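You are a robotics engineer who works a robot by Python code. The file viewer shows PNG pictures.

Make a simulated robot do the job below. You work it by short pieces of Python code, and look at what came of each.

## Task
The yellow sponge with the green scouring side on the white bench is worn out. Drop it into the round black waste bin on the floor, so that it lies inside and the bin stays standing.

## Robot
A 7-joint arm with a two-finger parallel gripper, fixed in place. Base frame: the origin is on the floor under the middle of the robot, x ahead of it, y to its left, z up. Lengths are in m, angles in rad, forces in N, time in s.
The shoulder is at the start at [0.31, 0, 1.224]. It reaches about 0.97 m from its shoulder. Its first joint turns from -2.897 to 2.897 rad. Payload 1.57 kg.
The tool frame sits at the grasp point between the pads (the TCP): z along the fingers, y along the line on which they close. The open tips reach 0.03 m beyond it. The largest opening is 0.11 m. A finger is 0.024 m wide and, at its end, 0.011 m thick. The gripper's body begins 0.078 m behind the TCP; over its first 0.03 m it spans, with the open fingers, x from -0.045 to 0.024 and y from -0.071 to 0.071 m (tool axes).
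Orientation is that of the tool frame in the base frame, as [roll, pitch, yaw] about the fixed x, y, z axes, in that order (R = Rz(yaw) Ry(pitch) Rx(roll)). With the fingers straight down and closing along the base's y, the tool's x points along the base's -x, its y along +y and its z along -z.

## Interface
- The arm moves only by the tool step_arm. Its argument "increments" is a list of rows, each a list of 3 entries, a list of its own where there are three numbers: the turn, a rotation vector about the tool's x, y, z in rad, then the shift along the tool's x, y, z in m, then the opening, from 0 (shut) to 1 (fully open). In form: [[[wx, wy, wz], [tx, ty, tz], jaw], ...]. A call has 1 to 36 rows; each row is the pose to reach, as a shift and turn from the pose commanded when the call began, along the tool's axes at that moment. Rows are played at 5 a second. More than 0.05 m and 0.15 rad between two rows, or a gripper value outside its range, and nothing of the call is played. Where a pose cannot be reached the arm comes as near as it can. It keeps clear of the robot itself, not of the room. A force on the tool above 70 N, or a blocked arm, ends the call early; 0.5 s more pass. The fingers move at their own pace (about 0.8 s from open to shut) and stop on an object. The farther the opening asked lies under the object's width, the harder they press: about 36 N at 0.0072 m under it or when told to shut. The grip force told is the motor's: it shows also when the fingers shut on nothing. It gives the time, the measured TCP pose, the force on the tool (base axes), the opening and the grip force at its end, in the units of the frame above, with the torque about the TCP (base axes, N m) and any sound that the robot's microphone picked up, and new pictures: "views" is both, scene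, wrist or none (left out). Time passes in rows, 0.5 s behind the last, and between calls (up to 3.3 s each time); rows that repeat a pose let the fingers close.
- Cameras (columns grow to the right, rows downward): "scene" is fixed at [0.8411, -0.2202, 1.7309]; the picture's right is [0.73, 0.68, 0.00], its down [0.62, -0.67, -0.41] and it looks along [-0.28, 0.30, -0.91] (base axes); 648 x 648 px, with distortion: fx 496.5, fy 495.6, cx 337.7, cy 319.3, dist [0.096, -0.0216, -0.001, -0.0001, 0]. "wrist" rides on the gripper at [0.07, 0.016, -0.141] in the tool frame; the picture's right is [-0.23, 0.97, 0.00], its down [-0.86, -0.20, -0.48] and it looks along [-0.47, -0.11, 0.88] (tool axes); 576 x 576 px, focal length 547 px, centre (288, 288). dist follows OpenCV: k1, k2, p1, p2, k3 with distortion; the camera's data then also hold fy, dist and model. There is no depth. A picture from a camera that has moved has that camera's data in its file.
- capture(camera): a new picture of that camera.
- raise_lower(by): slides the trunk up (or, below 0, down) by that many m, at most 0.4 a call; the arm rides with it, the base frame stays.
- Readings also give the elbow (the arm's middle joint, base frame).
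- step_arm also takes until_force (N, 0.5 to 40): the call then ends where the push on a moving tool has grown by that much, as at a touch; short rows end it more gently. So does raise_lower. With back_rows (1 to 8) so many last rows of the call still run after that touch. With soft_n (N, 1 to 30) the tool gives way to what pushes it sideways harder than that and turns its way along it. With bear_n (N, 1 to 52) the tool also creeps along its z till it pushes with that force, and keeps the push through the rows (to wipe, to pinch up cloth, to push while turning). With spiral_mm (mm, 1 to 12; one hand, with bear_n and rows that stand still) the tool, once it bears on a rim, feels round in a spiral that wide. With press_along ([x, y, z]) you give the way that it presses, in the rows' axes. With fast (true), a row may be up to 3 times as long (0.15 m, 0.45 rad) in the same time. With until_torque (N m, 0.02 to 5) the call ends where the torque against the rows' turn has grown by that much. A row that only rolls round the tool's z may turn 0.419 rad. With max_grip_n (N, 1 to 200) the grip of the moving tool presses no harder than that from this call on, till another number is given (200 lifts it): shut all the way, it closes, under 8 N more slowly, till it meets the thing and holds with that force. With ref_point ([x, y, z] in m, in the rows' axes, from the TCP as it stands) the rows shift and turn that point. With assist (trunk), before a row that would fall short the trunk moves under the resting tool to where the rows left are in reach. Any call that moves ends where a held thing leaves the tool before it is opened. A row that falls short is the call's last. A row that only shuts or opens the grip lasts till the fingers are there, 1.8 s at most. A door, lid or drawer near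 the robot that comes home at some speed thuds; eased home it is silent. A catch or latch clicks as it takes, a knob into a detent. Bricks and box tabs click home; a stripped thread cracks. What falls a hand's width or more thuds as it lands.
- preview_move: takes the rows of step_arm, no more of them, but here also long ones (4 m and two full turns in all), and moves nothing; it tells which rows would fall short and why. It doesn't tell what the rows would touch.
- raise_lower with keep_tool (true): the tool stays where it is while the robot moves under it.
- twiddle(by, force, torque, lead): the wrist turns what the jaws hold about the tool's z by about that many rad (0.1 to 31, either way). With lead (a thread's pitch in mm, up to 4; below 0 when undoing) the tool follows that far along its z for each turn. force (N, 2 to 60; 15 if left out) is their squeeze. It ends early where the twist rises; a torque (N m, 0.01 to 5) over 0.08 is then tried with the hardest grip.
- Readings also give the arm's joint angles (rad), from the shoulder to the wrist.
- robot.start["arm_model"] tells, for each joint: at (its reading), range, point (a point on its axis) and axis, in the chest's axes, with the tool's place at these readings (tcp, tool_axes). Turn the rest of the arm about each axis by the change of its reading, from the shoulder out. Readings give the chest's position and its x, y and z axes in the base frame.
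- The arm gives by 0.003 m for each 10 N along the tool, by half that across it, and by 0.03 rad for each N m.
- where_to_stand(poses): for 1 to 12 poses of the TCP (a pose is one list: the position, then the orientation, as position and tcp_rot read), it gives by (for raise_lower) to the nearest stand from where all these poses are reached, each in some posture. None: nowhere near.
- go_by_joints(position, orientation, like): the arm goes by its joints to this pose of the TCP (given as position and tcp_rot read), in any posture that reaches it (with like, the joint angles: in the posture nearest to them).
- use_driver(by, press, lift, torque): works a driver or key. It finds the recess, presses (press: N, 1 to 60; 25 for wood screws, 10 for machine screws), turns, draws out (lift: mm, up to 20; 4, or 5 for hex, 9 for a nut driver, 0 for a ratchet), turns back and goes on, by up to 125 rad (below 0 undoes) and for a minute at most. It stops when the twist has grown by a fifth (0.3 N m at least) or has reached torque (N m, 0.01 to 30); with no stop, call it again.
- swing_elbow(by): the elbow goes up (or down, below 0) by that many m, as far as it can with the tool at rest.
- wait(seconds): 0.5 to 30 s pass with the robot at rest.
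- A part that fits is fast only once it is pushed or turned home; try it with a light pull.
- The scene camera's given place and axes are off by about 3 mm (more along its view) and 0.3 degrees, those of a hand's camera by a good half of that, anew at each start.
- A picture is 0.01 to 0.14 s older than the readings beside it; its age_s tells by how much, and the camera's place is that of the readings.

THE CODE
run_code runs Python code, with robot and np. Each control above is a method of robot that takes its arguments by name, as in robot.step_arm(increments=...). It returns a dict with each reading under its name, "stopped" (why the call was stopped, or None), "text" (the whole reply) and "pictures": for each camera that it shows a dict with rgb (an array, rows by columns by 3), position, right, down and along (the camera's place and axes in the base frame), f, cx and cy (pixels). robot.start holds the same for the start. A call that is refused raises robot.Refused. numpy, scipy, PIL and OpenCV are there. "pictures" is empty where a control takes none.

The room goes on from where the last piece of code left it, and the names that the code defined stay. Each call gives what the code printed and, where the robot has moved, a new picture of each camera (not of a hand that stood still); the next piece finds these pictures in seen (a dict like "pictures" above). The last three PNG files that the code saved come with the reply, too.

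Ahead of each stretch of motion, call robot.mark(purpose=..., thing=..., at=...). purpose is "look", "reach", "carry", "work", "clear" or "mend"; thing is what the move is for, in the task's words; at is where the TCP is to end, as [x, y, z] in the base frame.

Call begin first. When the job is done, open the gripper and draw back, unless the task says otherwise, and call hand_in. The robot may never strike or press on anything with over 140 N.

Request:
begin()

```text
The code runs in /workdir/runs/start0.
clock: 0.0
position: [0.4255, -0.2654, 1.1172]
tcp_rot: [3.141, 0.001, 3.141]
force: [-0.7, -0.4, 0.7]
wrist_torque: [0.0, -0.04, -0.03]
finger_gap: 0.1101
gripper_force: 0.1
joint angles: [0.07, 1.677, 1.122, 2.442, 1.152, 1.768, 0.564]
elbow: [0.685, -0.0615, 1.282]
trunk travel left (down, up): [-0.399, 0.211]
chest position: [0.3105, -0.0011, 1.2231]
chest axes: [[1.0, -0.0002, -0.0006], [0.0002, 1.0, 0.0002], [0.0006, -0.0002, 1.0]]
at 0 s; pictures: scene, wrist
```

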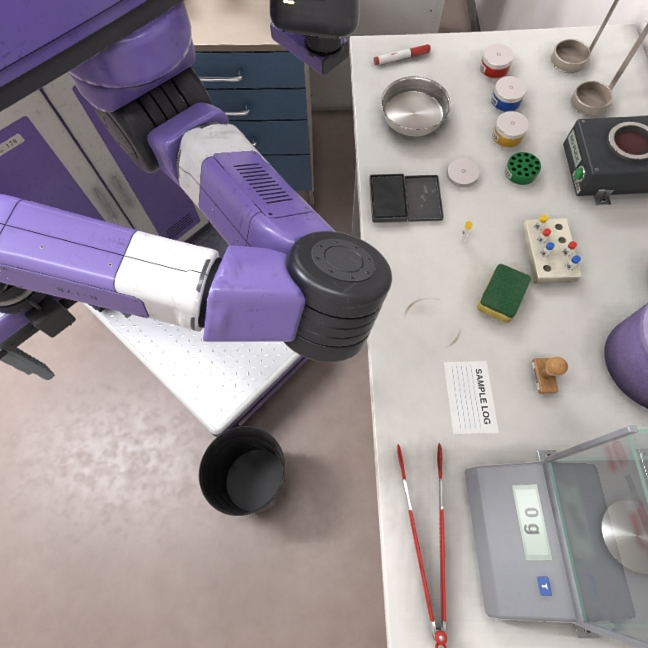

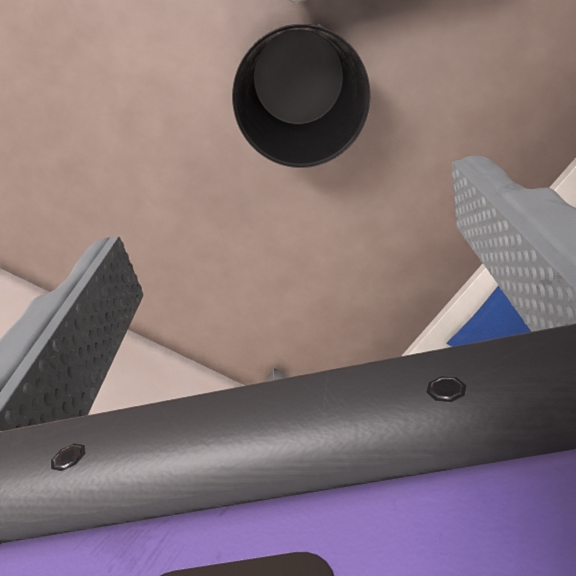

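```python
s=robot.start
for k,v in s.items():
    if k!='pictures': print(k,v)
for c,p in s['pictures'].items():
    print(c,{k:v for k,v in p.items() if k!='rgb'})
from PIL import Image
im=Image.fromarray(s['pictures']['scene']['rgb'])
im.resize((1296,1296),Image.LANCZOS).save('a.png')
im.crop((450,230,570,350)).resize((960,960),Image.BICUBIC).save('b.png')
Image.fromarray(s['pictures']['wrist']['rgb']).resize((1152,1152),Image.LANCZOS).save('c.png')
```

```text
stopped None
text clock: 0.0
position: [0.4255, -0.2654, 1.1172]
tcp_rot: [3.141, 0.001, 3.141]
force: [-0.7, -0.4, 0.7]
wrist_torque: [0.0, -0.04, -0.03]
finger_gap: 0.1101
gripper_force: 0.1
joint angles: [0.07, 1.677, 1.122, 2.442, 1.152, 1.768, 0.564]
elbow: [0.685, -0.0615, 1.282]
trunk travel left (down, up): [-0.399, 0.211]
chest position: [0.3105, -0.0011, 1.2231]
chest axes: [[1.0, -0.0002, -0.0006], [0.0002, 1.0, 0.0002], [0.0006, -0.0002, 1.0]]
clock 0.0
position [0.4255, -0.2654, 1.1172]
tcp_rot [3.141, 0.001, 3.141]
force [-0.7, -0.4, 0.7]
wrist_torque [0.0, -0.04, -0.03]
finger_gap 0.1101
gripper_force 0.1
joint angles [0.07, 1.677, 1.122, 2.442, 1.152, 1.768, 0.564]
elbow [0.685, -0.0615, 1.282]
trunk travel left (down, up) [-0.399, 0.211]
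chest position [0.3105, -0.0011, 1.2231]
chest axes [[1.0, -0.0002, -0.0006], [0.0002, 1.0, 0.0002], [0.0006, -0.0002, 1.0]]
arm_model {'at': [0.07016, 1.67726, 1.12225, 2.44241, 1.15244, 1.76802, 0.56322], 'range': [[-2.86234, 2.86234], [-1.46608, 2.16421], [-2.56563, 2.56563], [0.03491, 2.56563], [-2.86234, 2.86234], [-2.00713, 2.00713], [-3.00197, 3.00197]], 'point': [[-0.0007, 0.0003, 0.1009], [-0.0007, 0.0003, 0.0009], [0.1129, -0.0077, 0.0132], [0.3736, -0.0604, 0.0581], [0.3049, -0.1448, 0.0945], [0.114, -0.2651, 0.1395], [0.1141, -0.2652, 0.0695]], 'axis': [[0.0006, -0.0002, -1.0], [-0.07, -0.9975, 0.0002], [0.9918, -0.0696, 0.1069], [0.0657, -0.4394, -0.8959], [-0.8295, -0.5231, 0.1958], [0.5335, -0.8458, 0.0005], [0.0005, -0.0003, -1.0]], 'slides': [False, False, False, False, False, False, False], 'tcp': [0.1141, -0.2652, -0.1035], 'tool_axes': [[-1.0, 0.0005, -0.0005], [0.0005, 1.0, -0.0003], [0.0005, -0.0003, -1.0]]}
scene {'position': array([ 0.8411, -0.2202,  1.7309]), 'right': array([0.7328, 0.6804, 0.    ]), 'down': array([ 0.6219, -0.6698, -0.4057]), 'along': array([-0.2761,  0.2973, -0.914 ]), 'f': 496.5, 'cx': 337.7, 'cy': 319.3, 'fy': 495.6, 'dist': array([ 0.096 , -0.0216, -0.001 , -0.0001,  0.    ]), 'model': 'radial', 'age_s': 0.048}
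wrist {'position': array([ 0.3553, -0.2504,  1.2607]), 'right': array([ 0.2281,  0.9737, -0.001 ]), 'down': array([ 0.8556, -0.2   ,  0.4774]), 'along': array([ 0.4647, -0.1097, -0.8787]), 'f': 547.2, 'cx': 288.0, 'cy': 288.0, 'age_s': 0.038}
at 0 s; pictures: a.png, b.png, c.png
```

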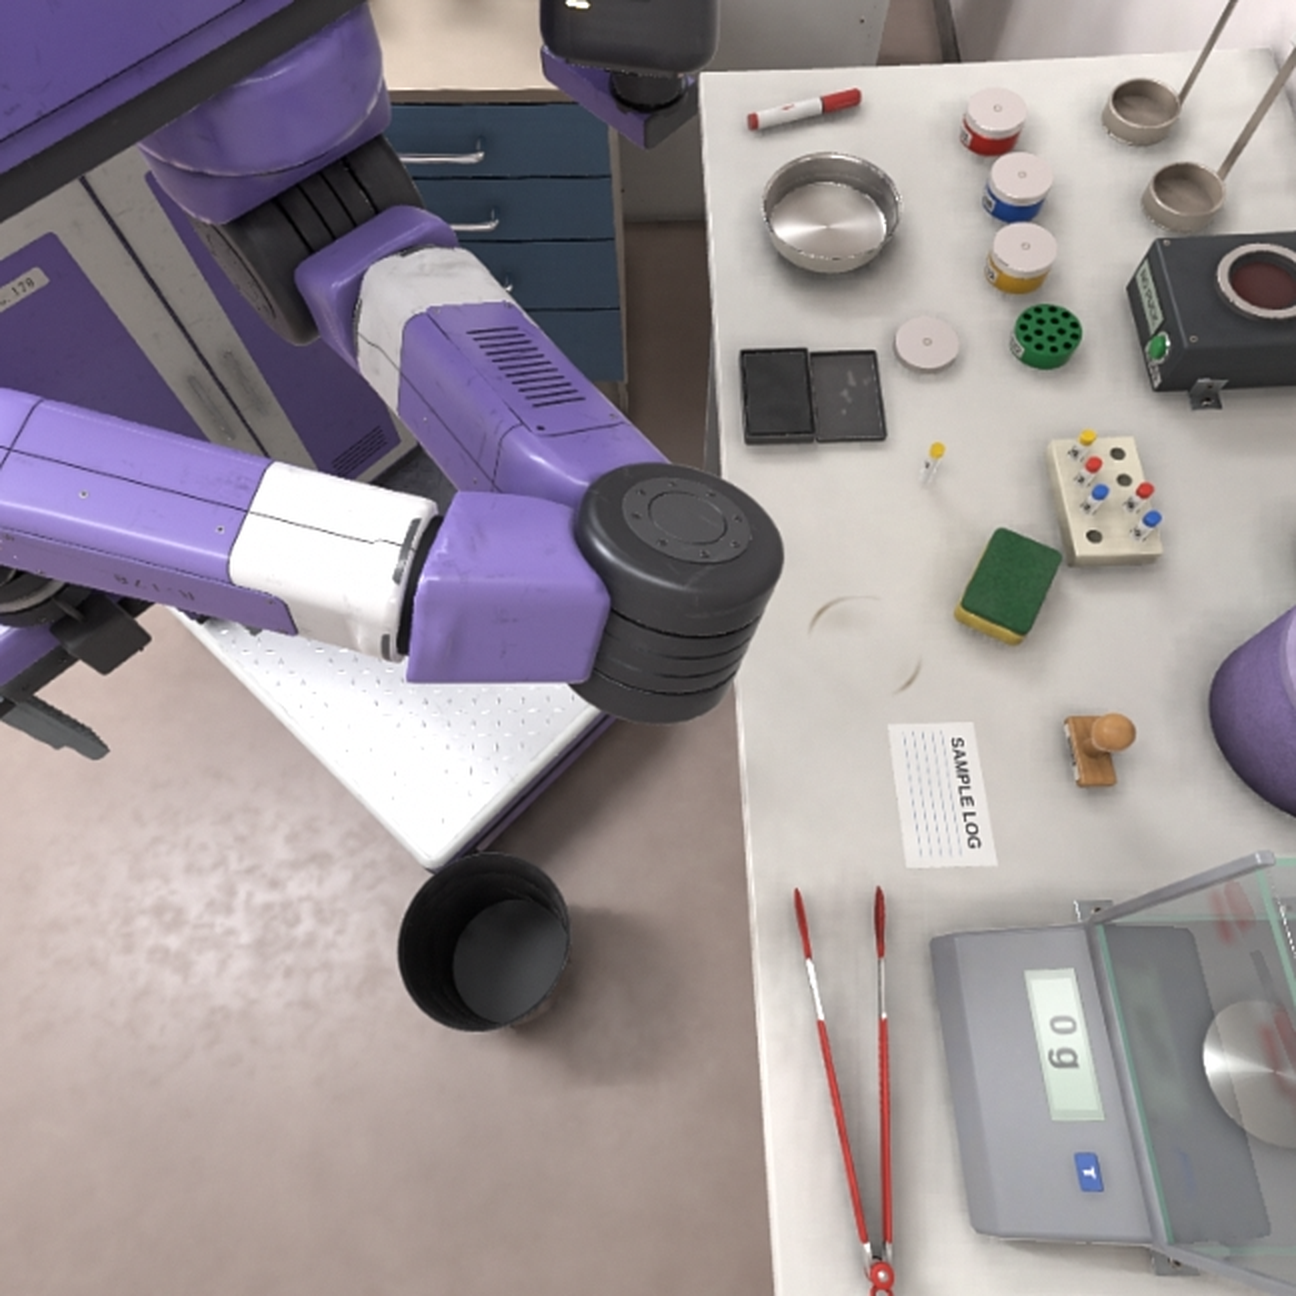

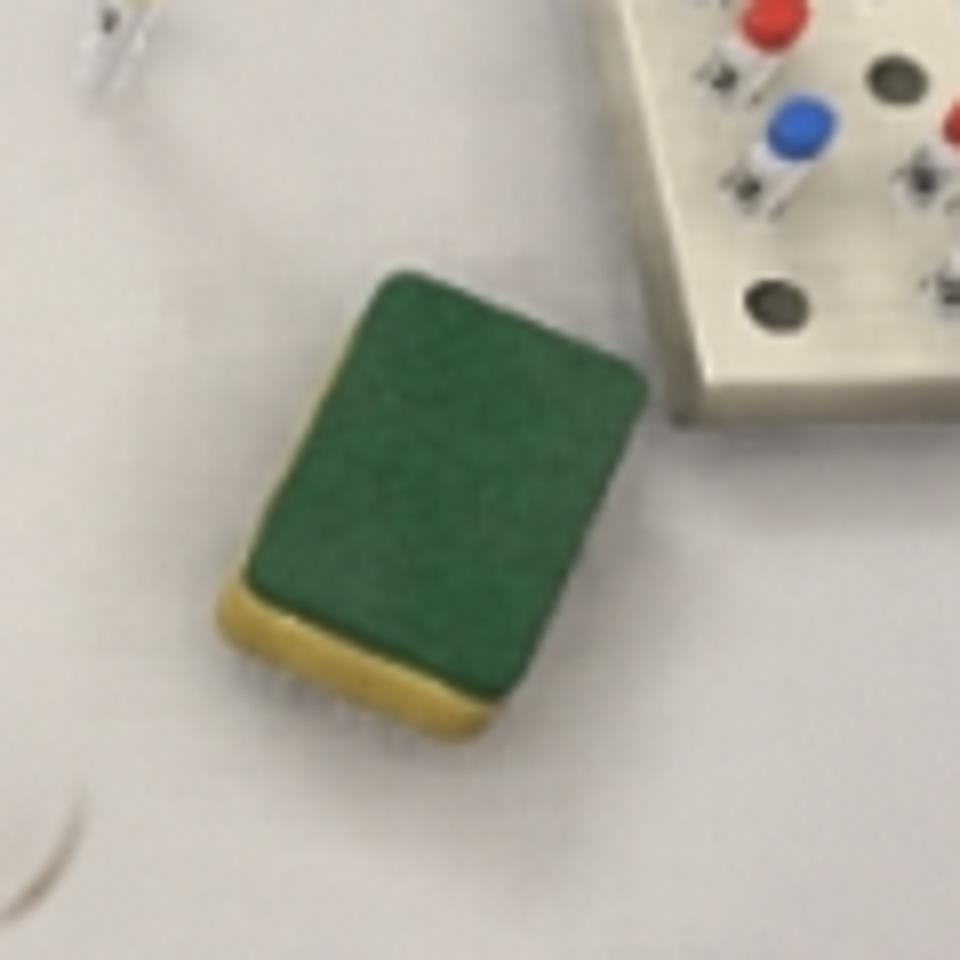

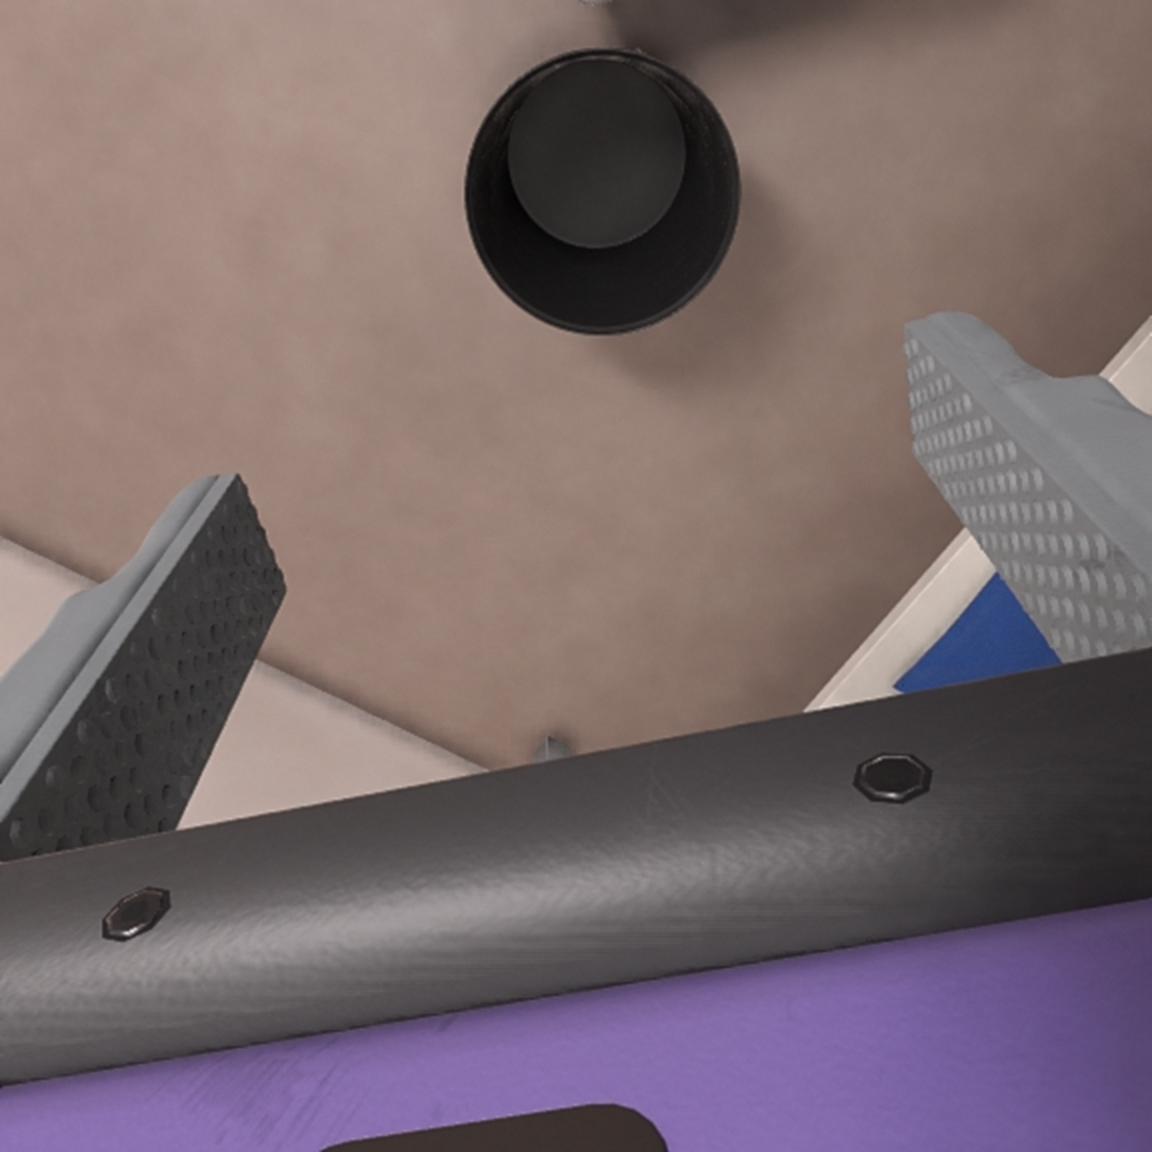

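```python
import cv2
from scipy.optimize import least_squares
from scipy.spatial.transform import Rotation as Rot
S0=s['pictures']['scene']; W0=s['pictures']['wrist']
def Kd(c):
    K=np.array([[c['f'],0,c['cx']],[0,c.get('fy',c['f']),c['cy']],[0,0,1.]])
    return K,np.array(c.get('dist',np.zeros(5)),float)
def ray(c,uv):
    K,d=Kd(c)
    n=cv2.undistortPoints(np.array(uv,float).reshape(-1,1,2),K,d).reshape(-1,2)
    M=np.array([c['right'],c['down'],c['along']])
    r=np.c_[n,np.ones(len(n))]@M
    return r/np.linalg.norm(r,axis=1)[:,None]
def onz(c,uv,z):
    r=ray(c,uv); p=np.array(c['position'])
    return p+r*((z-p[2])/r[:,2])[:,None]
def proj(c,P):
    K,d=Kd(c); M=np.array([c['right'],c['down'],c['along']])
    Q=(np.array(P,float).reshape(-1,3)-c['position'])@M.T
    return cv2.projectPoints(Q,np.zeros(3),np.zeros(3),K,d)[0].reshape(-1,2)
np.set_printoptions(precision=4,suppress=True)
Image.fromarray(S0['rgb']).crop((185,410,305,530)).resize((960,960),Image.BICUBIC).point(lambda v:int(255*(v/255)**0.55)).save('a.png')
Image.fromarray(W0['rgb']).crop((220,10,380,170)).resize((960,960),Image.BICUBIC).point(lambda v:int(255*(v/255)**0.55)).save('b.png')
# bench edge
se=np.array([[700,72],[736,690],[776,1290]])/2
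we=np.array([[1152,316],[803,712]])/2
for z in [.7,.75,.8,.85,.9,.95]:
    a=onz(S0,se,z); b=onz(W0,we,z)
    d=(a[2]-a[0])[:2]; d/=np.linalg.norm(d); n=np.array([-d[1],d[0]])
    print(z,(a[:,:2]@n),(b[:,:2]@n),n)
```

```text
0.7 [0.5232 0.5223 0.5232] [0.4081 0.4088] [0.71   0.7042]
0.75 [0.5192 0.5184 0.5192] [0.3784 0.3791] [0.71   0.7042]
0.8 [0.5153 0.5145 0.5153] [0.3488 0.3494] [0.71   0.7042]
0.85 [0.5114 0.5107 0.5114] [0.3192 0.3197] [0.71   0.7042]
0.9 [0.5074 0.5068 0.5074] [0.2896 0.2901] [0.71   0.7042]
0.95 [0.5035 0.5029 0.5035] [0.26   0.2604] [0.71   0.7042]
at 0 s; pictures: a.png, b.png
```

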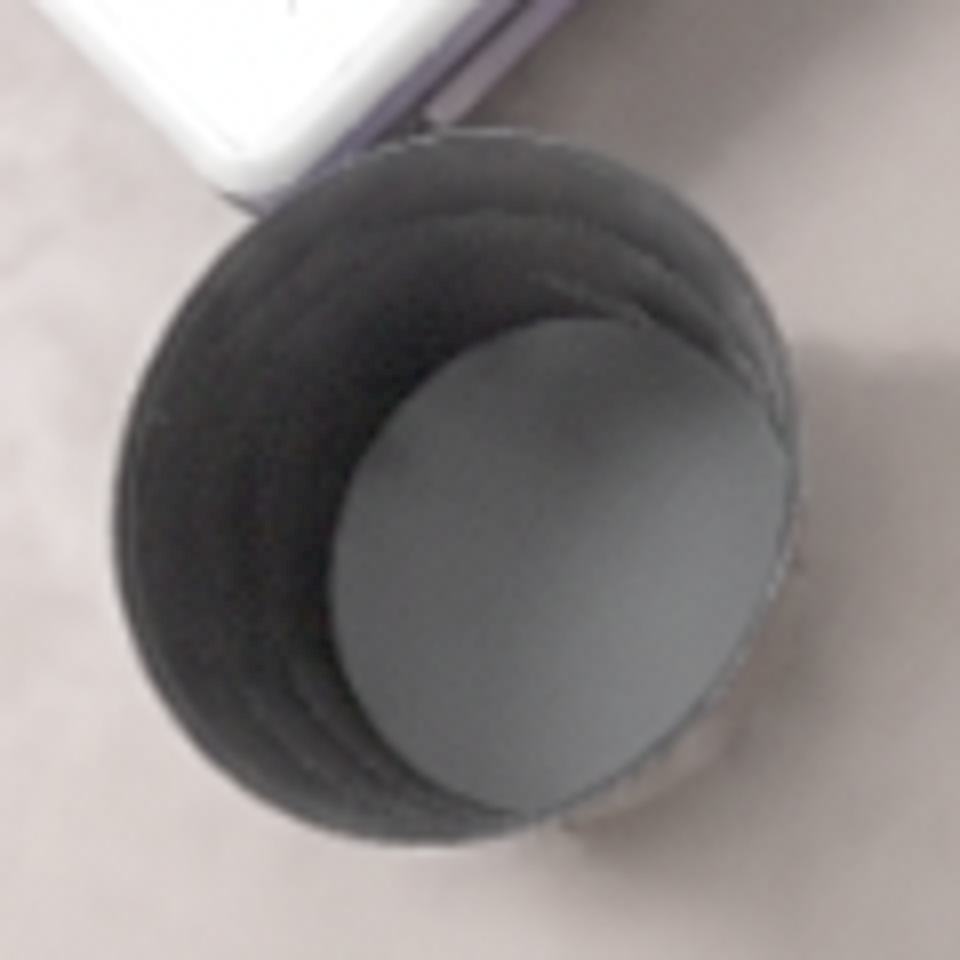

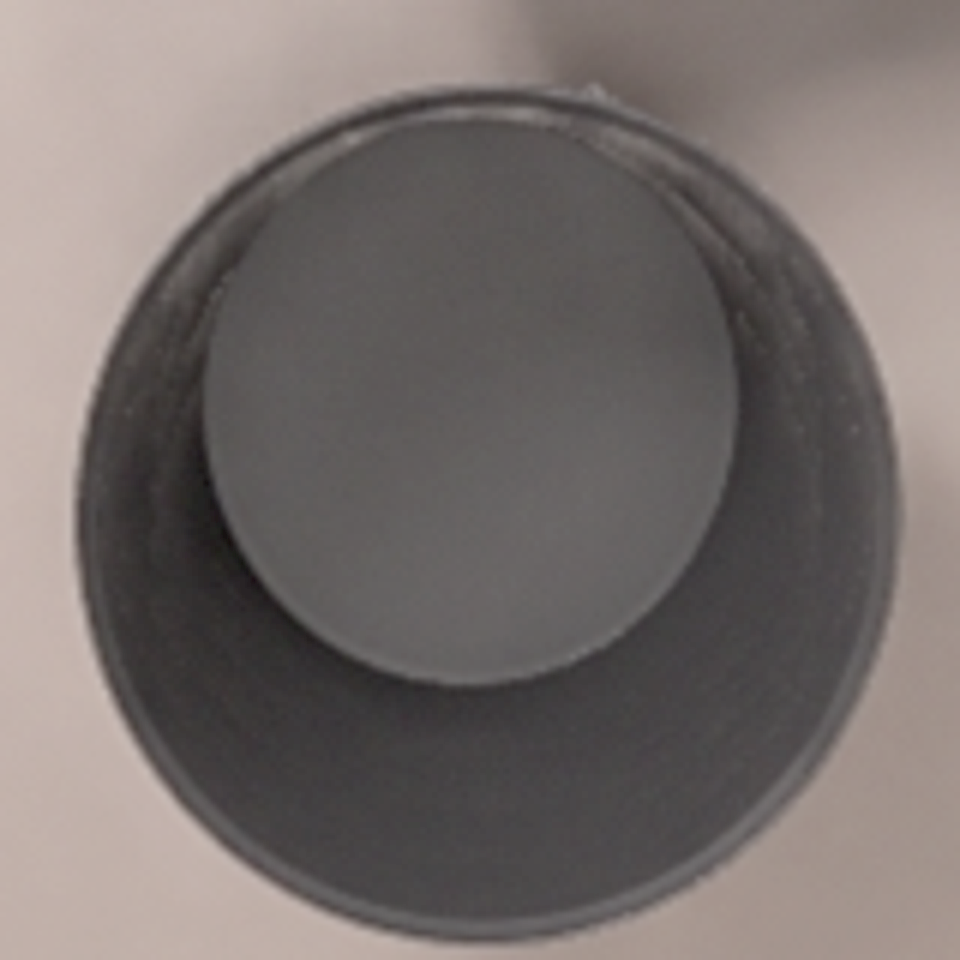

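```python
rs=np.array([[113,520],[140,385],[200,275],[280,195],[370,148],[480,128],[600,150],[700,212],[770,310],[801,440],[785,570],[730,685],[640,772],[530,827],[410,845],[290,820],[190,740],[130,635]])/8+[185,410]-0.5
rw=np.array([[76,510],[110,345],[200,205],[330,118],[480,87],[640,115],[770,200],[865,335],[902,510],[868,685],[780,820],[650,910],[490,943],[330,910],[195,815],[108,680]])/6+[220,10]-0.5
def res(x):
    return np.r_[np.linalg.norm(onz(S0,rs,x[2])[:,:2]-x[:2],axis=1)-x[3],np.linalg.norm(onz(W0,rw,x[2])[:,:2]-x[:2],axis=1)-x[3]]
o=least_squares(res,[.5,-.25,.3,.12]); print('rim',o.x,np.abs(o.fun).max()); BIN=o.x
bw=np.array([[204,400],[470,686],[739,400],[470,122]])/6+[220,10]
print(onz(W0,bw,0.005))
sp=np.array([[393,258],[660,372],[508,708],[236,588]])/8+[450,230]-0.5
for z in [.5,.6,.7,.75,.8,.85,.9,.95]:
    P=onz(S0,sp,z); e=np.roll(P,-1,0)-P
    print(z,P.mean(0),np.linalg.norm(e,axis=1),np.degrees(np.arctan2(e[:,1],e[:,0])))
for z in [0,.476,.7,.8,.9]:
    P=onz(W0,[[450,345],[497,288]],z); print(z,P,proj(S0,P))
```

```text
rim [ 0.5192 -0.2659  0.285   0.118 ] 0.0024374060782917373
[[ 0.4972 -0.3602  0.005 ]
 [ 0.6173 -0.2891  0.005 ]
 [ 0.541  -0.1728  0.005 ]
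 [ 0.4305 -0.2471  0.005 ]]
0.5 [0.7469 0.5615 0.5   ] [0.097  0.1456 0.096  0.1467] [  14.2617  -75.5776 -165.1081  104.8288]
0.6 [0.7545 0.498  0.6   ] [0.0891 0.1338 0.0882 0.1348] [  14.2617  -75.5776 -165.1081  104.8288]
0.7 [0.7622 0.4345 0.7   ] [0.0812 0.122  0.0804 0.1229] [  14.2617  -75.5776 -165.1081  104.8288]
0.75 [0.766  0.4027 0.75  ] [0.0773 0.116  0.0765 0.1169] [  14.2617  -75.5776 -165.1081  104.8288]
0.8 [0.7699 0.371  0.8   ] [0.0734 0.1101 0.0726 0.1109] [  14.2617  -75.5776 -165.1081  104.8288]
0.85 [0.7737 0.3392 0.85  ] [0.0694 0.1042 0.0687 0.105 ] [  14.2617  -75.5776 -165.1081  104.8288]
0.9 [0.7775 0.3075 0.9   ] [0.0655 0.0983 0.0648 0.099 ] [  14.2617  -75.5776 -165.1081  104.8288]
0.95 [0.7813 0.2757 0.95  ] [0.0615 0.0924 0.0609 0.0931] [  14.2617  -75.5776 -165.1081  104.8288]
0 [[ 1.2999 -0.0106  0.    ]
 [ 1.1467  0.1256  0.    ]] [[499.753  605.3271]
 [483.2799 528.2425]]
0.476 [[ 0.9433 -0.1011  0.476 ]
 [ 0.8479 -0.0164  0.476 ]] [[405.9161 534.5594]
 [397.4346 475.6419]]
0.7 [[ 0.7754 -0.1438  0.7   ]
 [ 0.7073 -0.0832  0.7   ]] [[339.6769 485.2668]
 [335.3324 438.035 ]]
0.8 [[ 0.7005 -0.1628  0.8   ]
 [ 0.6445 -0.113   0.8   ]] [[302.4208 457.8533]
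 [299.8645 416.752 ]]
0.9 [[ 0.6256 -0.1818  0.9   ]
 [ 0.5817 -0.1428  0.9   ]] [[258.3875 425.7689]
 [257.4737 391.5087]]
at 0 s; pictures: none, as the robot has not moved
```

```python
def Rdown(ydeg):
    a=np.radians(ydeg); y=np.array([np.cos(a),np.sin(a),0]); z=np.array([0,0,-1.]); return np.c_[np.cross(y,z),y,z]
def rows_from(p0,R0,poses):
    return [[Rot.from_matrix(R0.T@R).as_rotvec().tolist(),(R0.T@(np.array(p)-p0)).tolist(),float(j)] for p,R,j in poses]
p0=np.array(s['position']); R0=Rot.from_euler('xyz',s['tcp_rot']).as_matrix()
def ease(n,a=0.25):
    t=np.linspace(0,1,2001); v=np.minimum(1,np.minimum(t,1-t)/a); v=np.sin(v*np.pi/2)**2*0.5+0.5*v
    c=np.cumsum(v); c/=c[-1]; return np.interp(np.arange(1,n+1)/n,t,c)
goal=np.array([0.777,0.305,1.07])
for yd in [14.6,194.6]:
    poses=[(p0+(goal-p0)*u,Rdown(90+(yd-90)*u),1) for u in ease(22)]
    r=robot.preview_move(increments=rows_from(p0,R0,poses)); print(yd,r['text'])
    poses+= [([0.777,0.305,z],Rdown(yd),1) for z in (1.0,0.95,0.9,0.85)]
    r=robot.preview_move(increments=rows_from(p0,R0,poses)); print(yd,r['text'])
    e=Rot.from_matrix(Rdown(yd)).as_euler('xyz').tolist()
    for yb in (yd,yd-85):
        eb=Rot.from_matrix(Rdown(yb)).as_euler('xyz').tolist()
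        print(robot.where_to_stand(poses=[[0.777,0.305,0.89]+e,[0.519,-0.266,0.31]+eb])['text'])
```

```text
14.6 would fall short: row 6, 7, 8, 9, 10, 11, 14, 15, 16, 17, 18, 19, 20, 21, 22 (row 6: joint 4 at its end (1 is at the shoulder); short by 0.038 m and 0.07 rad; another posture of the arm reaches the last pose; with assist the robot looks for a place from which the rows are in reach)
14.6 would fall short: row 6, 7, 8, 9, 10, 11, 14, 15, 16, 17, 18, 19, 20, 21, 22, 23, 24, 25, 26 (row 6: joint 4 at its end (1 is at the shoulder); short by 0.038 m and 0.07 rad; another posture of the arm reaches the last pose; with assist the robot looks for a place from which the rows are in reach)
by: -0.2
by: -0.2
194.6 would fall short: row 6, 7, 8, 9, 10, 11 (row 6: joint 4 at its end (1 is at the shoulder); short by 0.038 m and 0.105 rad; another posture of the arm reaches the last pose; with assist the robot looks for a place from which the rows are in reach)
194.6 would fall short: row 6, 7, 8, 9, 10, 11 (row 6: joint 4 at its end (1 is at the shoulder); short by 0.038 m and 0.105 rad; another posture of the arm reaches the last pose; with assist the robot looks for a place from which the rows are in reach)
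by: -0.2
by: -0.2
at 0 s; pictures: scene, wrist
```

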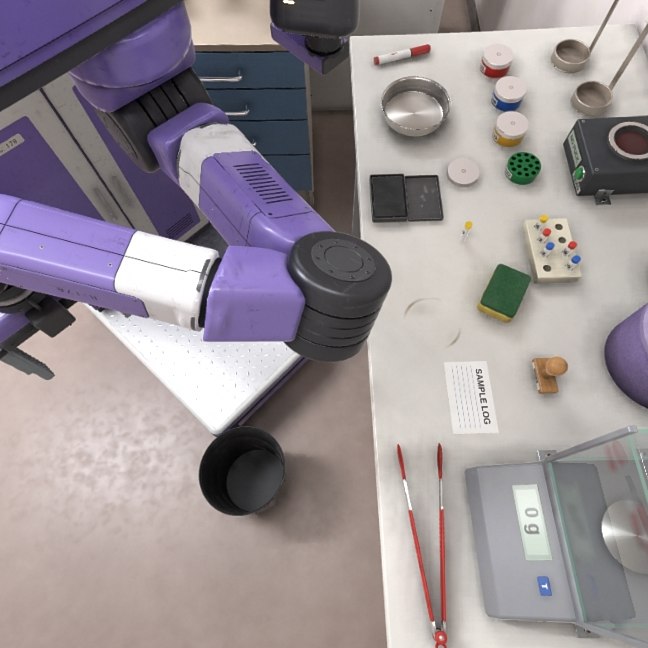

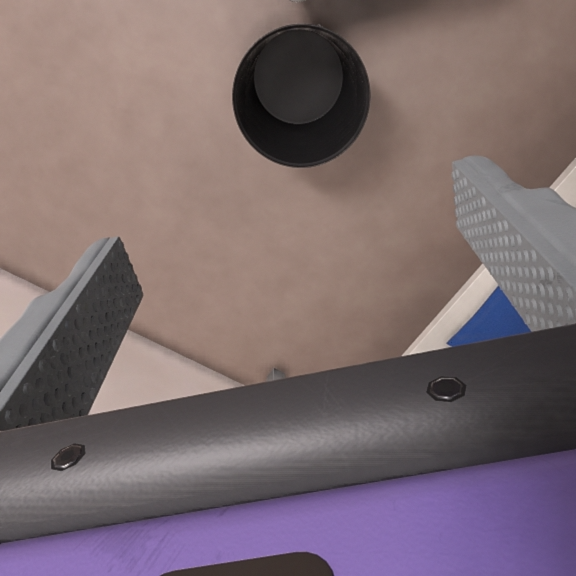

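```python
def bez(ctrl,us):
    from math import comb
    C=np.array(ctrl,float); n=len(C)-1; t=np.linspace(0,1,1001)
    P=sum(comb(n,i)*((1-t)**(n-i)*t**i)[:,None]*C[i] for i in range(n+1))
    L=np.r_[0,np.cumsum(np.linalg.norm(np.diff(P,axis=0),axis=1))]; L/=L[-1]
    return np.c_[[np.interp(us,L,P[:,k]) for k in range(3)]].T
us=ease(22)
P=bez([p0,[0.74,-0.12,1.125],goal],us)
poses=[(p,Rdown(90+104.6*u),1) for p,u in zip(P,us)]
print(np.linalg.norm(np.diff(np.r_[[p0],P],axis=0),axis=1).max())
rows=rows_from(p0,R0,poses)
r=robot.preview_move(increments=rows); print(r['text'])
if 'would fall short' not in r['text']:
    robot.mark(purpose='reach',thing='yellow sponge',at=goal.tolist())
    r=robot.step_arm(increments=rows); print(r['text'])
    pc,Rc=poses[-1][0],poses[-1][1]
```

```text
0.04287526570348605
would fall short: row 12, 13, 14, 15, 16, 17, 18, 19, 20, 21, 22 (row 12: the arm would meet the robot's body; short by 0.042 m and 0.105 rad; another posture of the arm reaches the last pose; with assist the robot looks for a place from which the rows are in reach)
at 0 s; pictures: scene, wrist
```

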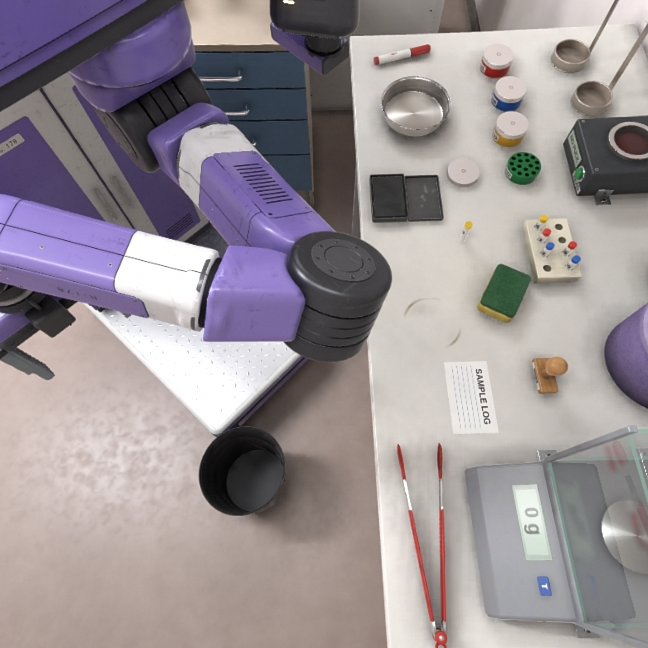

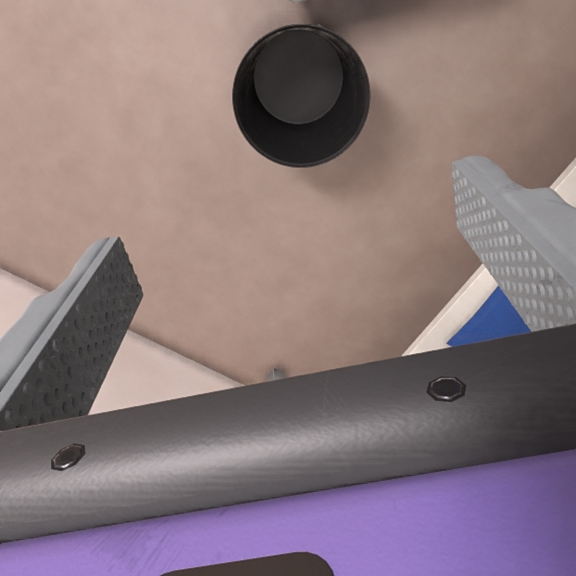

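```python
for cx,cy in [(0.62,-0.12),(0.66,-0.12),(0.70,-0.12),(0.68,-0.18),(0.78,-0.15)]:
  for cz,gz in [(1.12,1.07),(1.08,1.07),(1.06,1.05),(1.12,1.11)]:
    g=np.array([0.777,0.305,gz])
    P=bez([p0,[cx,cy,cz],g],us)
    poses=[(p,Rdown(90+104.6*u),1) for p,u in zip(P,us)]
    poses+= [([0.777,0.305,z],Rdown(194.6),1) for z in (1.02,0.98,0.94,0.9,0.86)]
    r=robot.preview_move(increments=rows_from(p0,R0,poses)); print(cx,cy,cz,gz,r['text'][:200])
print({k:v for k,v in r.items() if k!='pictures'})
```

```text
0.62 -0.12 1.12 1.07 would fall short: row 11, 12, 13, 14, 15, 16, 17, 18, 19, 20, 21, 22, 23, 24 (row 11: the arm would meet the robot's body; short by 0.03 m and 0.087 rad; another posture of the arm reaches the last po
0.62 -0.12 1.08 1.07 every row is in reach
0.62 -0.12 1.06 1.05 every row is in reach
0.62 -0.12 1.12 1.11 would fall short: row 10, 11, 12, 13, 14, 15, 16, 17, 18, 19, 20, 21, 22, 23, 24, 25, 26, 27 (row 10: the arm would meet the robot's body; short by 0.008 m and 0.017 rad; another posture of the arm re
0.66 -0.12 1.12 1.07 would fall short: row 11, 12, 13, 14, 15, 16, 17, 18, 19, 20, 21, 22, 23, 24 (row 11: the arm would meet the robot's body; short by 0.019 m and 0.052 rad; another posture of the arm reaches the last p
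0.66 -0.12 1.08 1.07 every row is in reach
0.66 -0.12 1.06 1.05 every row is in reach
0.66 -0.12 1.12 1.11 would fall short: row 11, 12, 13, 14, 15, 16, 17, 18, 19, 20, 21, 22, 23, 24, 25, 26 (row 11: the arm would meet the robot's body; short by 0.039 m and 0.105 rad; another posture of the arm reaches th
0.7 -0.12 1.12 1.07 would fall short: row 11, 12, 13, 14, 15, 16, 17, 18, 19, 20, 21, 22, 23, 24 (row 11: the arm would meet the robot's body; short by 0.008 m and 0.017 rad; another posture of the arm reaches the last p
0.7 -0.12 1.08 1.07 every row is in reach
0.7 -0.12 1.06 1.05 every row is in reach
0.7 -0.12 1.12 1.11 would fall short: row 11, 12, 13, 14, 15, 16, 17, 18, 19, 20, 21, 22, 23, 24, 25, 26 (row 11: the arm would meet the robot's body; short by 0.031 m and 0.087 rad; another posture of the arm reaches th
0.68 -0.18 1.12 1.07 would fall short: row 12, 13, 14, 15, 16, 17, 18, 19, 20, 21, 22, 23, 24 (row 12: the arm would meet the robot's body; short by 0.036 m and 0.087 rad; another posture of the arm reaches the last pose;
0.68 -0.18 1.08 1.07 every row is in reach
0.68 -0.18 1.06 1.05 every row is in reach
0.68 -0.18 1.12 1.11 would fall short: row 11, 12, 13, 14, 15, 16, 17, 18, 19, 20, 21, 22, 23, 24, 25, 26, 27 (row 11: the arm would meet the robot's body; short by 0.017 m and 0.052 rad; another posture of the arm reache
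0.78 -0.15 1.12 1.07 would fall short: row 12, 13, 14, 15, 16, 17, 18, 19, 20, 21, 22, 23, 24 (row 12: the arm would meet the robot's body; short by 0.008 m and 0.017 rad; another posture of the arm reaches the last pose;
0.78 -0.15 1.08 1.07 every row is in reach
0.78 -0.15 1.06 1.05 every row is in reach
0.78 -0.15 1.12 1.11 would fall short: row 12, 13, 14, 15, 16, 17, 18, 19, 20, 21, 22, 23, 24, 25, 26, 27 (row 12: the arm would meet the robot's body; short by 0.032 m and 0.087 rad; another posture of the arm reaches th
{'stopped': None, 'text': "would fall short: row 12, 13, 14, 15, 16, 17, 18, 19, 20, 21, 22, 23, 24, 25, 26, 27 (row 12: the arm would meet the robot's body; short by 0.032 m and 0.087 rad; another posture of the arm reaches the last pose; with assist the robot looks for a place from which the rows are in reach)", 'would fall short': "row 12, 13, 14, 15, 16, 17, 18, 19, 20, 21, 22, 23, 24, 25, 26, 27 (row 12: the arm would meet the robot's body; short by 0.032 m and 0.087 rad; another posture of the arm reaches the last pose; with assist the robot looks for a place from which the rows are in reach)"}
at 0 s; pictures: scene, wrist
```

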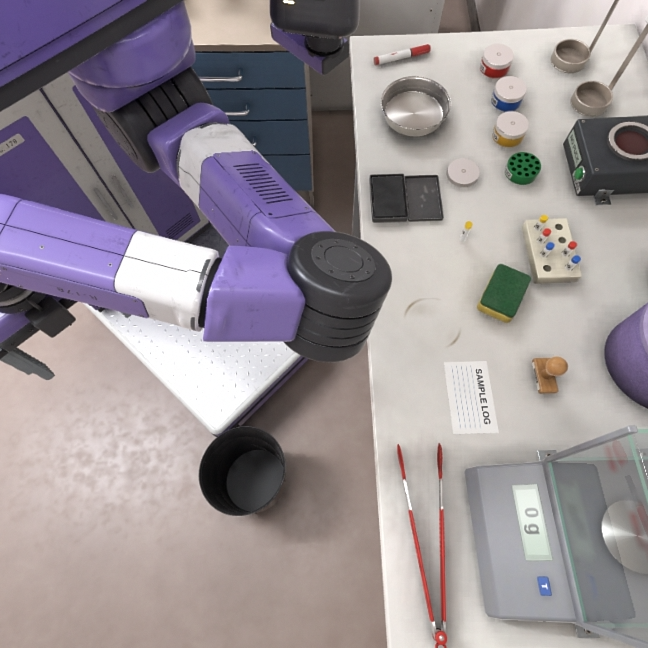

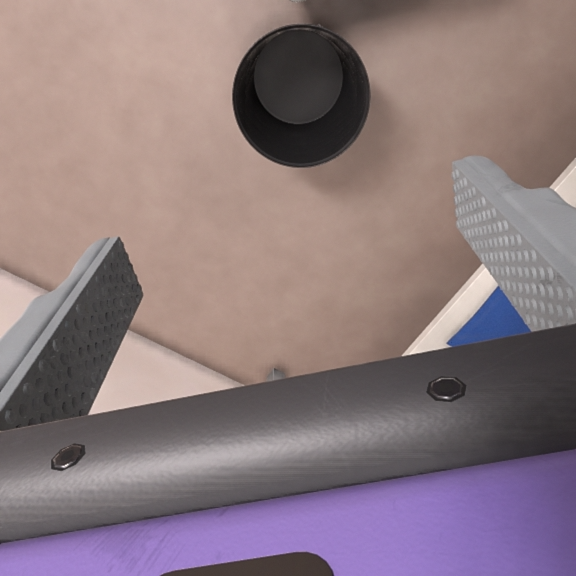

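```python
goal=np.array([0.777,0.305,1.055])
P=bez([p0,[0.66,-0.12,1.06],goal],us)
poses=[(p,Rdown(90+104.6*u),1) for p,u in zip(P,us)]
rows=rows_from(p0,R0,poses)
r=robot.preview_move(increments=rows); print(r['text'])
if 'would fall short' not in r['text']:
    robot.mark(purpose='reach',thing='yellow sponge',at=goal.tolist())
    r=robot.step_arm(increments=rows); print(r['text'])
    pc,Rc=poses[-1][0],poses[-1][1]
```

```text
every row is in reach
clock: 5.3
position: [0.7768, 0.3049, 1.0569]
tcp_rot: [3.14, 0.003, -1.319]
force: [0.6, -0.1, 0.1]
wrist_torque: [-0.04, 0.02, -0.01]
finger_gap: 0.1101
gripper_force: 0.0
joint angles: [-1.25, 1.41, 1.175, 1.581, 1.744, 1.965, 1.052]
elbow: [0.4635, 0.3501, 1.1792]
joints allow a turn about the tool's z of: [0.349, -4.014]
trunk travel left (down, up): [-0.399, 0.211]
chest position: [0.3103, 0.0015, 1.2229]
chest axes: [[1.0, 0.0, -0.0006], [0.0, 1.0, -0.001], [0.0006, 0.001, 1.0]]
at 5 s; pictures: scene, wrist
```

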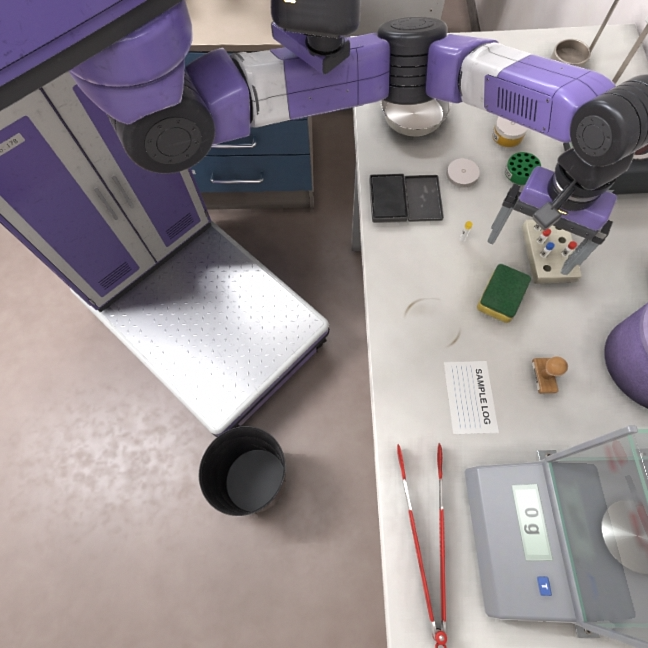

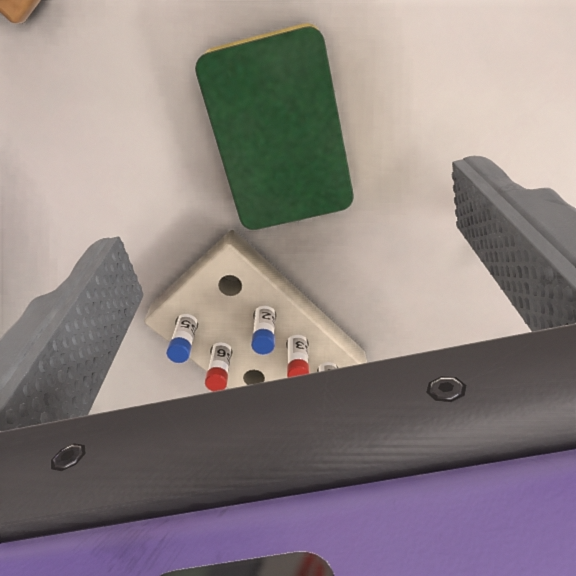

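```python
S1=seen['scene']; W1=seen['wrist']
def green(c,box):
    a=c['rgb'].astype(float); k=4
    a=cv2.resize(a,None,fx=k,fy=k,interpolation=cv2.INTER_CUBIC)
    m=((a[...,0]<115)&(a[...,1]>a[...,0]+4)).astype(np.uint8)
    mm=np.zeros_like(m); x0,y0,x1,y1=[k*v for v in box]; mm[y0:y1,x0:x1]=m[y0:y1,x0:x1]
    cs,_=cv2.findContours(mm,cv2.RETR_EXTERNAL,cv2.CHAIN_APPROX_NONE)
    return (max(cs,key=cv2.contourArea).reshape(-1,2)+0.5)/k-0.5
cs_=green(S1,(470,255,540,330)); cw_=green(W1,(180,10,370,240))
for z in np.arange(0.85,0.93,0.005):
    out=[]
    for c,ct in ((S1,cs_),(W1,cw_)):
        Pp=onz(c,ct,z)[:,:2]; (a,b),(w,h),an=cv2.minAreaRect((Pp*1000).astype(np.float32)); out.append(np.round([a,b,w,h,an],1))
    print(round(z,3),*out)
def tri(obs):
    A=np.zeros((3,3)); b=np.zeros(3)
    for c,uv in obs:
        d=ray(c,[uv])[0]; M=np.eye(3)-np.outer(d,d); A+=M; b+=M@c['position']
    X=np.linalg.solve(A,b); return X,[np.round(proj(c,X)[0]-uv,1) for c,uv in obs]
print('hole',tri([(S0,(450+777/8-.5,230+305/8-.5)),(W1,(230,285))]))
print('rack foot',tri([(S0,(450+678/8-.5,230+422/8-.5)),(W1,(231,231))]))
print('blue cap',tri([(S0,(450+803/8-.5,230+125/8-.5)),(W1,(263,343))]))
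```

```text
0.85 [773.9 339.6  71.5 106.2  14.3] [782.3 315.   78.5 115.   14.9]
0.855 [774.3 336.4  71.1 105.6  14.3] [782.3 313.8  77.3 113.3  14.9]
0.86 [774.6 333.2  70.7 105.   14.3] [782.2 312.6  76.2 111.7  14.9]
0.865 [775.  330.1  70.3 104.4  14.3] [782.2 311.4  75.1 110.   14.9]
0.87 [775.4 326.9  69.8 103.8  14.3] [782.1 310.2  74.  108.4  14.9]
0.875 [775.8 323.7  69.4 103.2  14.3] [782.1 309.   72.8 106.7  14.9]
0.88 [776.2 320.5  69.  102.6  14.3] [782.1 307.8  71.7 105.1  14.9]
0.885 [776.6 317.4  68.6 102.   14.3] [782.  306.6  70.6 103.4  14.9]
0.89 [776.9 314.2  68.2 101.4  14.3] [782.  305.4  69.5 101.8  14.9]
0.895 [777.3 311.   67.8 100.8  14.3] [781.9 304.2  68.3 100.1  14.9]
0.9 [777.7 307.8  67.4 100.2  14.3] [781.9 303.1  67.2  98.5  14.9]
0.905 [778.1 304.6  67.   99.5  14.3] [781.9 301.9  66.1  96.8  14.9]
0.91 [778.5 301.5  66.6  98.9  14.3] [781.8 300.7  65.   95.2  14.9]
0.915 [778.8 298.3  66.2  98.3  14.3] [781.8 299.5  63.8  93.5  14.9]
0.92 [779.2 295.1  65.8  97.7  14.3] [781.7 298.3  62.7  91.9  14.9]
0.925 [779.6 291.9  65.4  97.1  14.3] [781.7 297.1  61.6  90.2  14.9]
0.93 [780.  288.8  65.   96.5  14.3] [781.6 295.9  60.5  88.6  14.9]
hole (array([0.8078, 0.3849, 0.9167]), [array([ 0.6, -0.1]), array([ 1.3, -1.2])])
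rack foot (array([0.8083, 0.3607, 0.893 ]), [array([0.8, 0.1]), array([ 2. , -1.2])])
blue cap (array([0.7873, 0.3988, 0.9554]), [array([ 0.5, -0.1]), array([ 0.9, -1.1])])
at 5 s; pictures: none, as the robot has not moved
```

```python
def go(poses,**kw):
    global pc,Rc
    r=robot.step_arm(increments=rows_from(np.array(pc),Rc,poses),**kw); print(r['text'])
    pc,Rc=np.array(poses[-1][0]),poses[-1][1]
    return r
g=np.array([0.7815,0.302,0.965]); a=pc.copy()
robot.mark(purpose='reach',thing='yellow sponge',at=[0.7815,0.302,0.915])
r=go([(a+(g-a)*u,Rdown(194.6+0.2*u),1-0.15*u) for u in ease(5)])
```

```text
clock: 6.8
position: [0.7827, 0.301, 0.9666]
tcp_rot: [3.137, 0.001, -1.317]
force: [-0.1, 0.6, 0.2]
wrist_torque: [-0.01, -0.02, 0.0]
finger_gap: 0.0951
gripper_force: 0.0
joint angles: [-1.292, 1.4, 1.412, 1.587, 1.742, 1.735, 1.051]
elbow: [0.4503, 0.3504, 1.1689]
joints allow a turn about the tool's z of: [0.873, -4.014]
trunk travel left (down, up): [-0.399, 0.211]
chest position: [0.3103, 0.0015, 1.2227]
chest axes: [[1.0, 0.0, -0.0006], [0.0, 1.0, -0.0011], [0.0006, 0.0011, 1.0]]
at 7 s; pictures: scene, wrist
```

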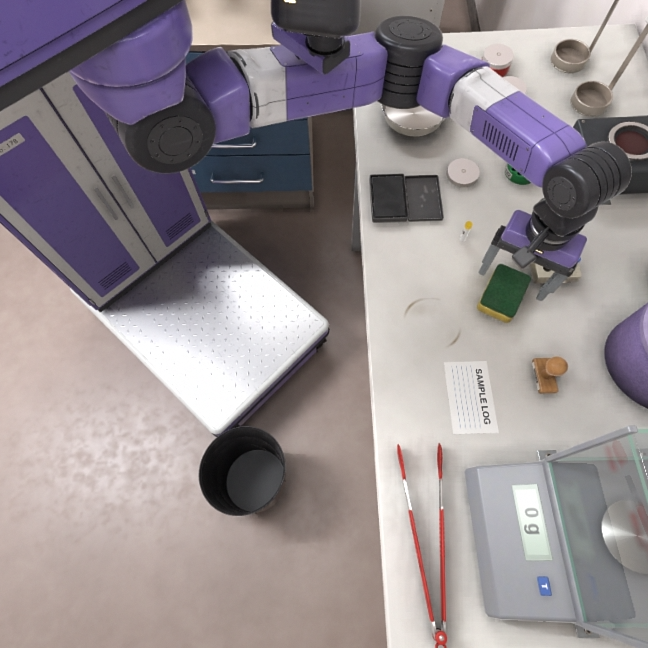

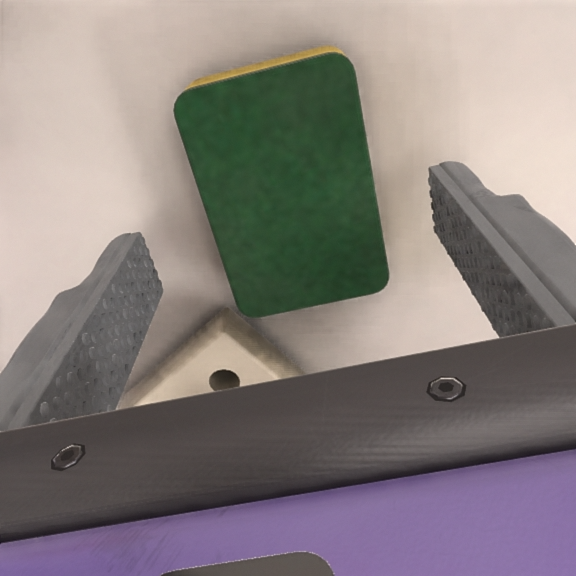

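```python
W2=seen['wrist']; S2=seen['scene']
cw2=green(W2,(160,40,400,325))
for z in np.arange(0.885,0.925,0.005):
    out=[]
    for c,ct in ((W1,cw_),(W2,cw2)):
        Pp=onz(c,ct,z)[:,:2]; (a,b),(w,h),an=cv2.minAreaRect((Pp*1000).astype(np.float32)); out.append(np.round([a,b,w,h,an],1))
    print(round(z,3),*out)
print('hole',tri([(W2,(224.5,381)),(W1,(230,285))]))
print('foot',tri([(W2,(226,305)),(W1,(231,231))]))
# thickness from the scene picture: near top edge and near bottom edge
L=np.array([np.cos(np.radians(104.8)),np.sin(np.radians(104.8)),0])
top=onz(S0,[[450+372/8-.5,230+648/8-.5]],0.907)[0]
for z in np.arange(0.865,0.9,0.005):
    print(round(z,3),(onz(S0,[[450+340/8-.5,230+695/8-.5]],z)[0]-top)@L)
```

```text
0.885 [782.  306.6  70.6 103.4  14.9] [780.6 309.   73.3 107.6  14.9]
0.89 [782.  305.4  69.5 101.8  14.9] [780.7 307.2  71.6 105.2  14.9]
0.895 [781.9 304.2  68.3 100.1  14.9] [780.8 305.4  70.  102.8  14.9]
0.9 [781.9 303.1  67.2  98.5  14.9] [780.9 303.7  68.4 100.4  14.9]
0.905 [781.9 301.9  66.1  96.8  14.9] [780.9 301.9  66.7  98.   14.9]
0.91 [781.8 300.7  65.   95.2  14.9] [781.  300.1  65.1  95.6  14.9]
0.915 [781.8 299.5  63.8  93.5  14.9] [781.1 298.3  63.5  93.2  14.9]
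0.92 [781.7 298.3  62.7  91.9  14.9] [781.2 296.5  61.9  90.8  14.9]
0.925 [781.7 297.1  61.6  90.2  14.9] [781.3 294.7  60.2  88.4  14.9]
hole (array([0.8098, 0.3937, 0.9019]), [array([-0.7, -0.1]), array([0.5, 0. ])])
foot (array([0.8119, 0.3732, 0.8654]), [array([-0.6, -0.1]), array([0.5, 0. ])])
0.865 0.009029261557274107
0.87 0.006245410498288547
0.875 0.003461559439303065
0.88 0.0006777083803175047
0.885 -0.0021061426786680307
0.89 -0.004889993737653538
0.895 -0.007673844796639127
0.9 -0.010457695855624663
at 7 s; pictures: none, as the robot has not moved
```

```python
g=np.array([0.7802,0.3015,0.9165]); a=pc.copy()
robot.mark(purpose='reach',thing='yellow sponge',at=g.tolist())
r=go([(a+(g-a)*u,Rdown(194.9),0.85) for u in ease(5)]+[(g,Rdown(194.9),0.0)],max_grip_n=12)
```

```text
clock: 13.4
position: [0.7806, 0.3015, 0.9186]
tcp_rot: [-3.138, -0.001, -1.31]
force: [-0.8, 0.5, 3.2]
wrist_torque: [0.05, 0.03, 0.0]
finger_gap: 0.0427
gripper_force: 8.3
joint angles: [-1.309, 1.337, 1.477, 1.587, 1.806, 1.662, 1.052]
elbow: [0.4428, 0.347, 1.1414]
joints allow a turn about the tool's z of: [1.92, -4.189]
trunk travel left (down, up): [-0.399, 0.211]
chest position: [0.3102, 0.0015, 1.2228]
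chest axes: [[1.0, 0.0, -0.0005], [0.0, 1.0, -0.001], [0.0005, 0.001, 1.0]]
at 13 s; pictures: scene, wrist
```

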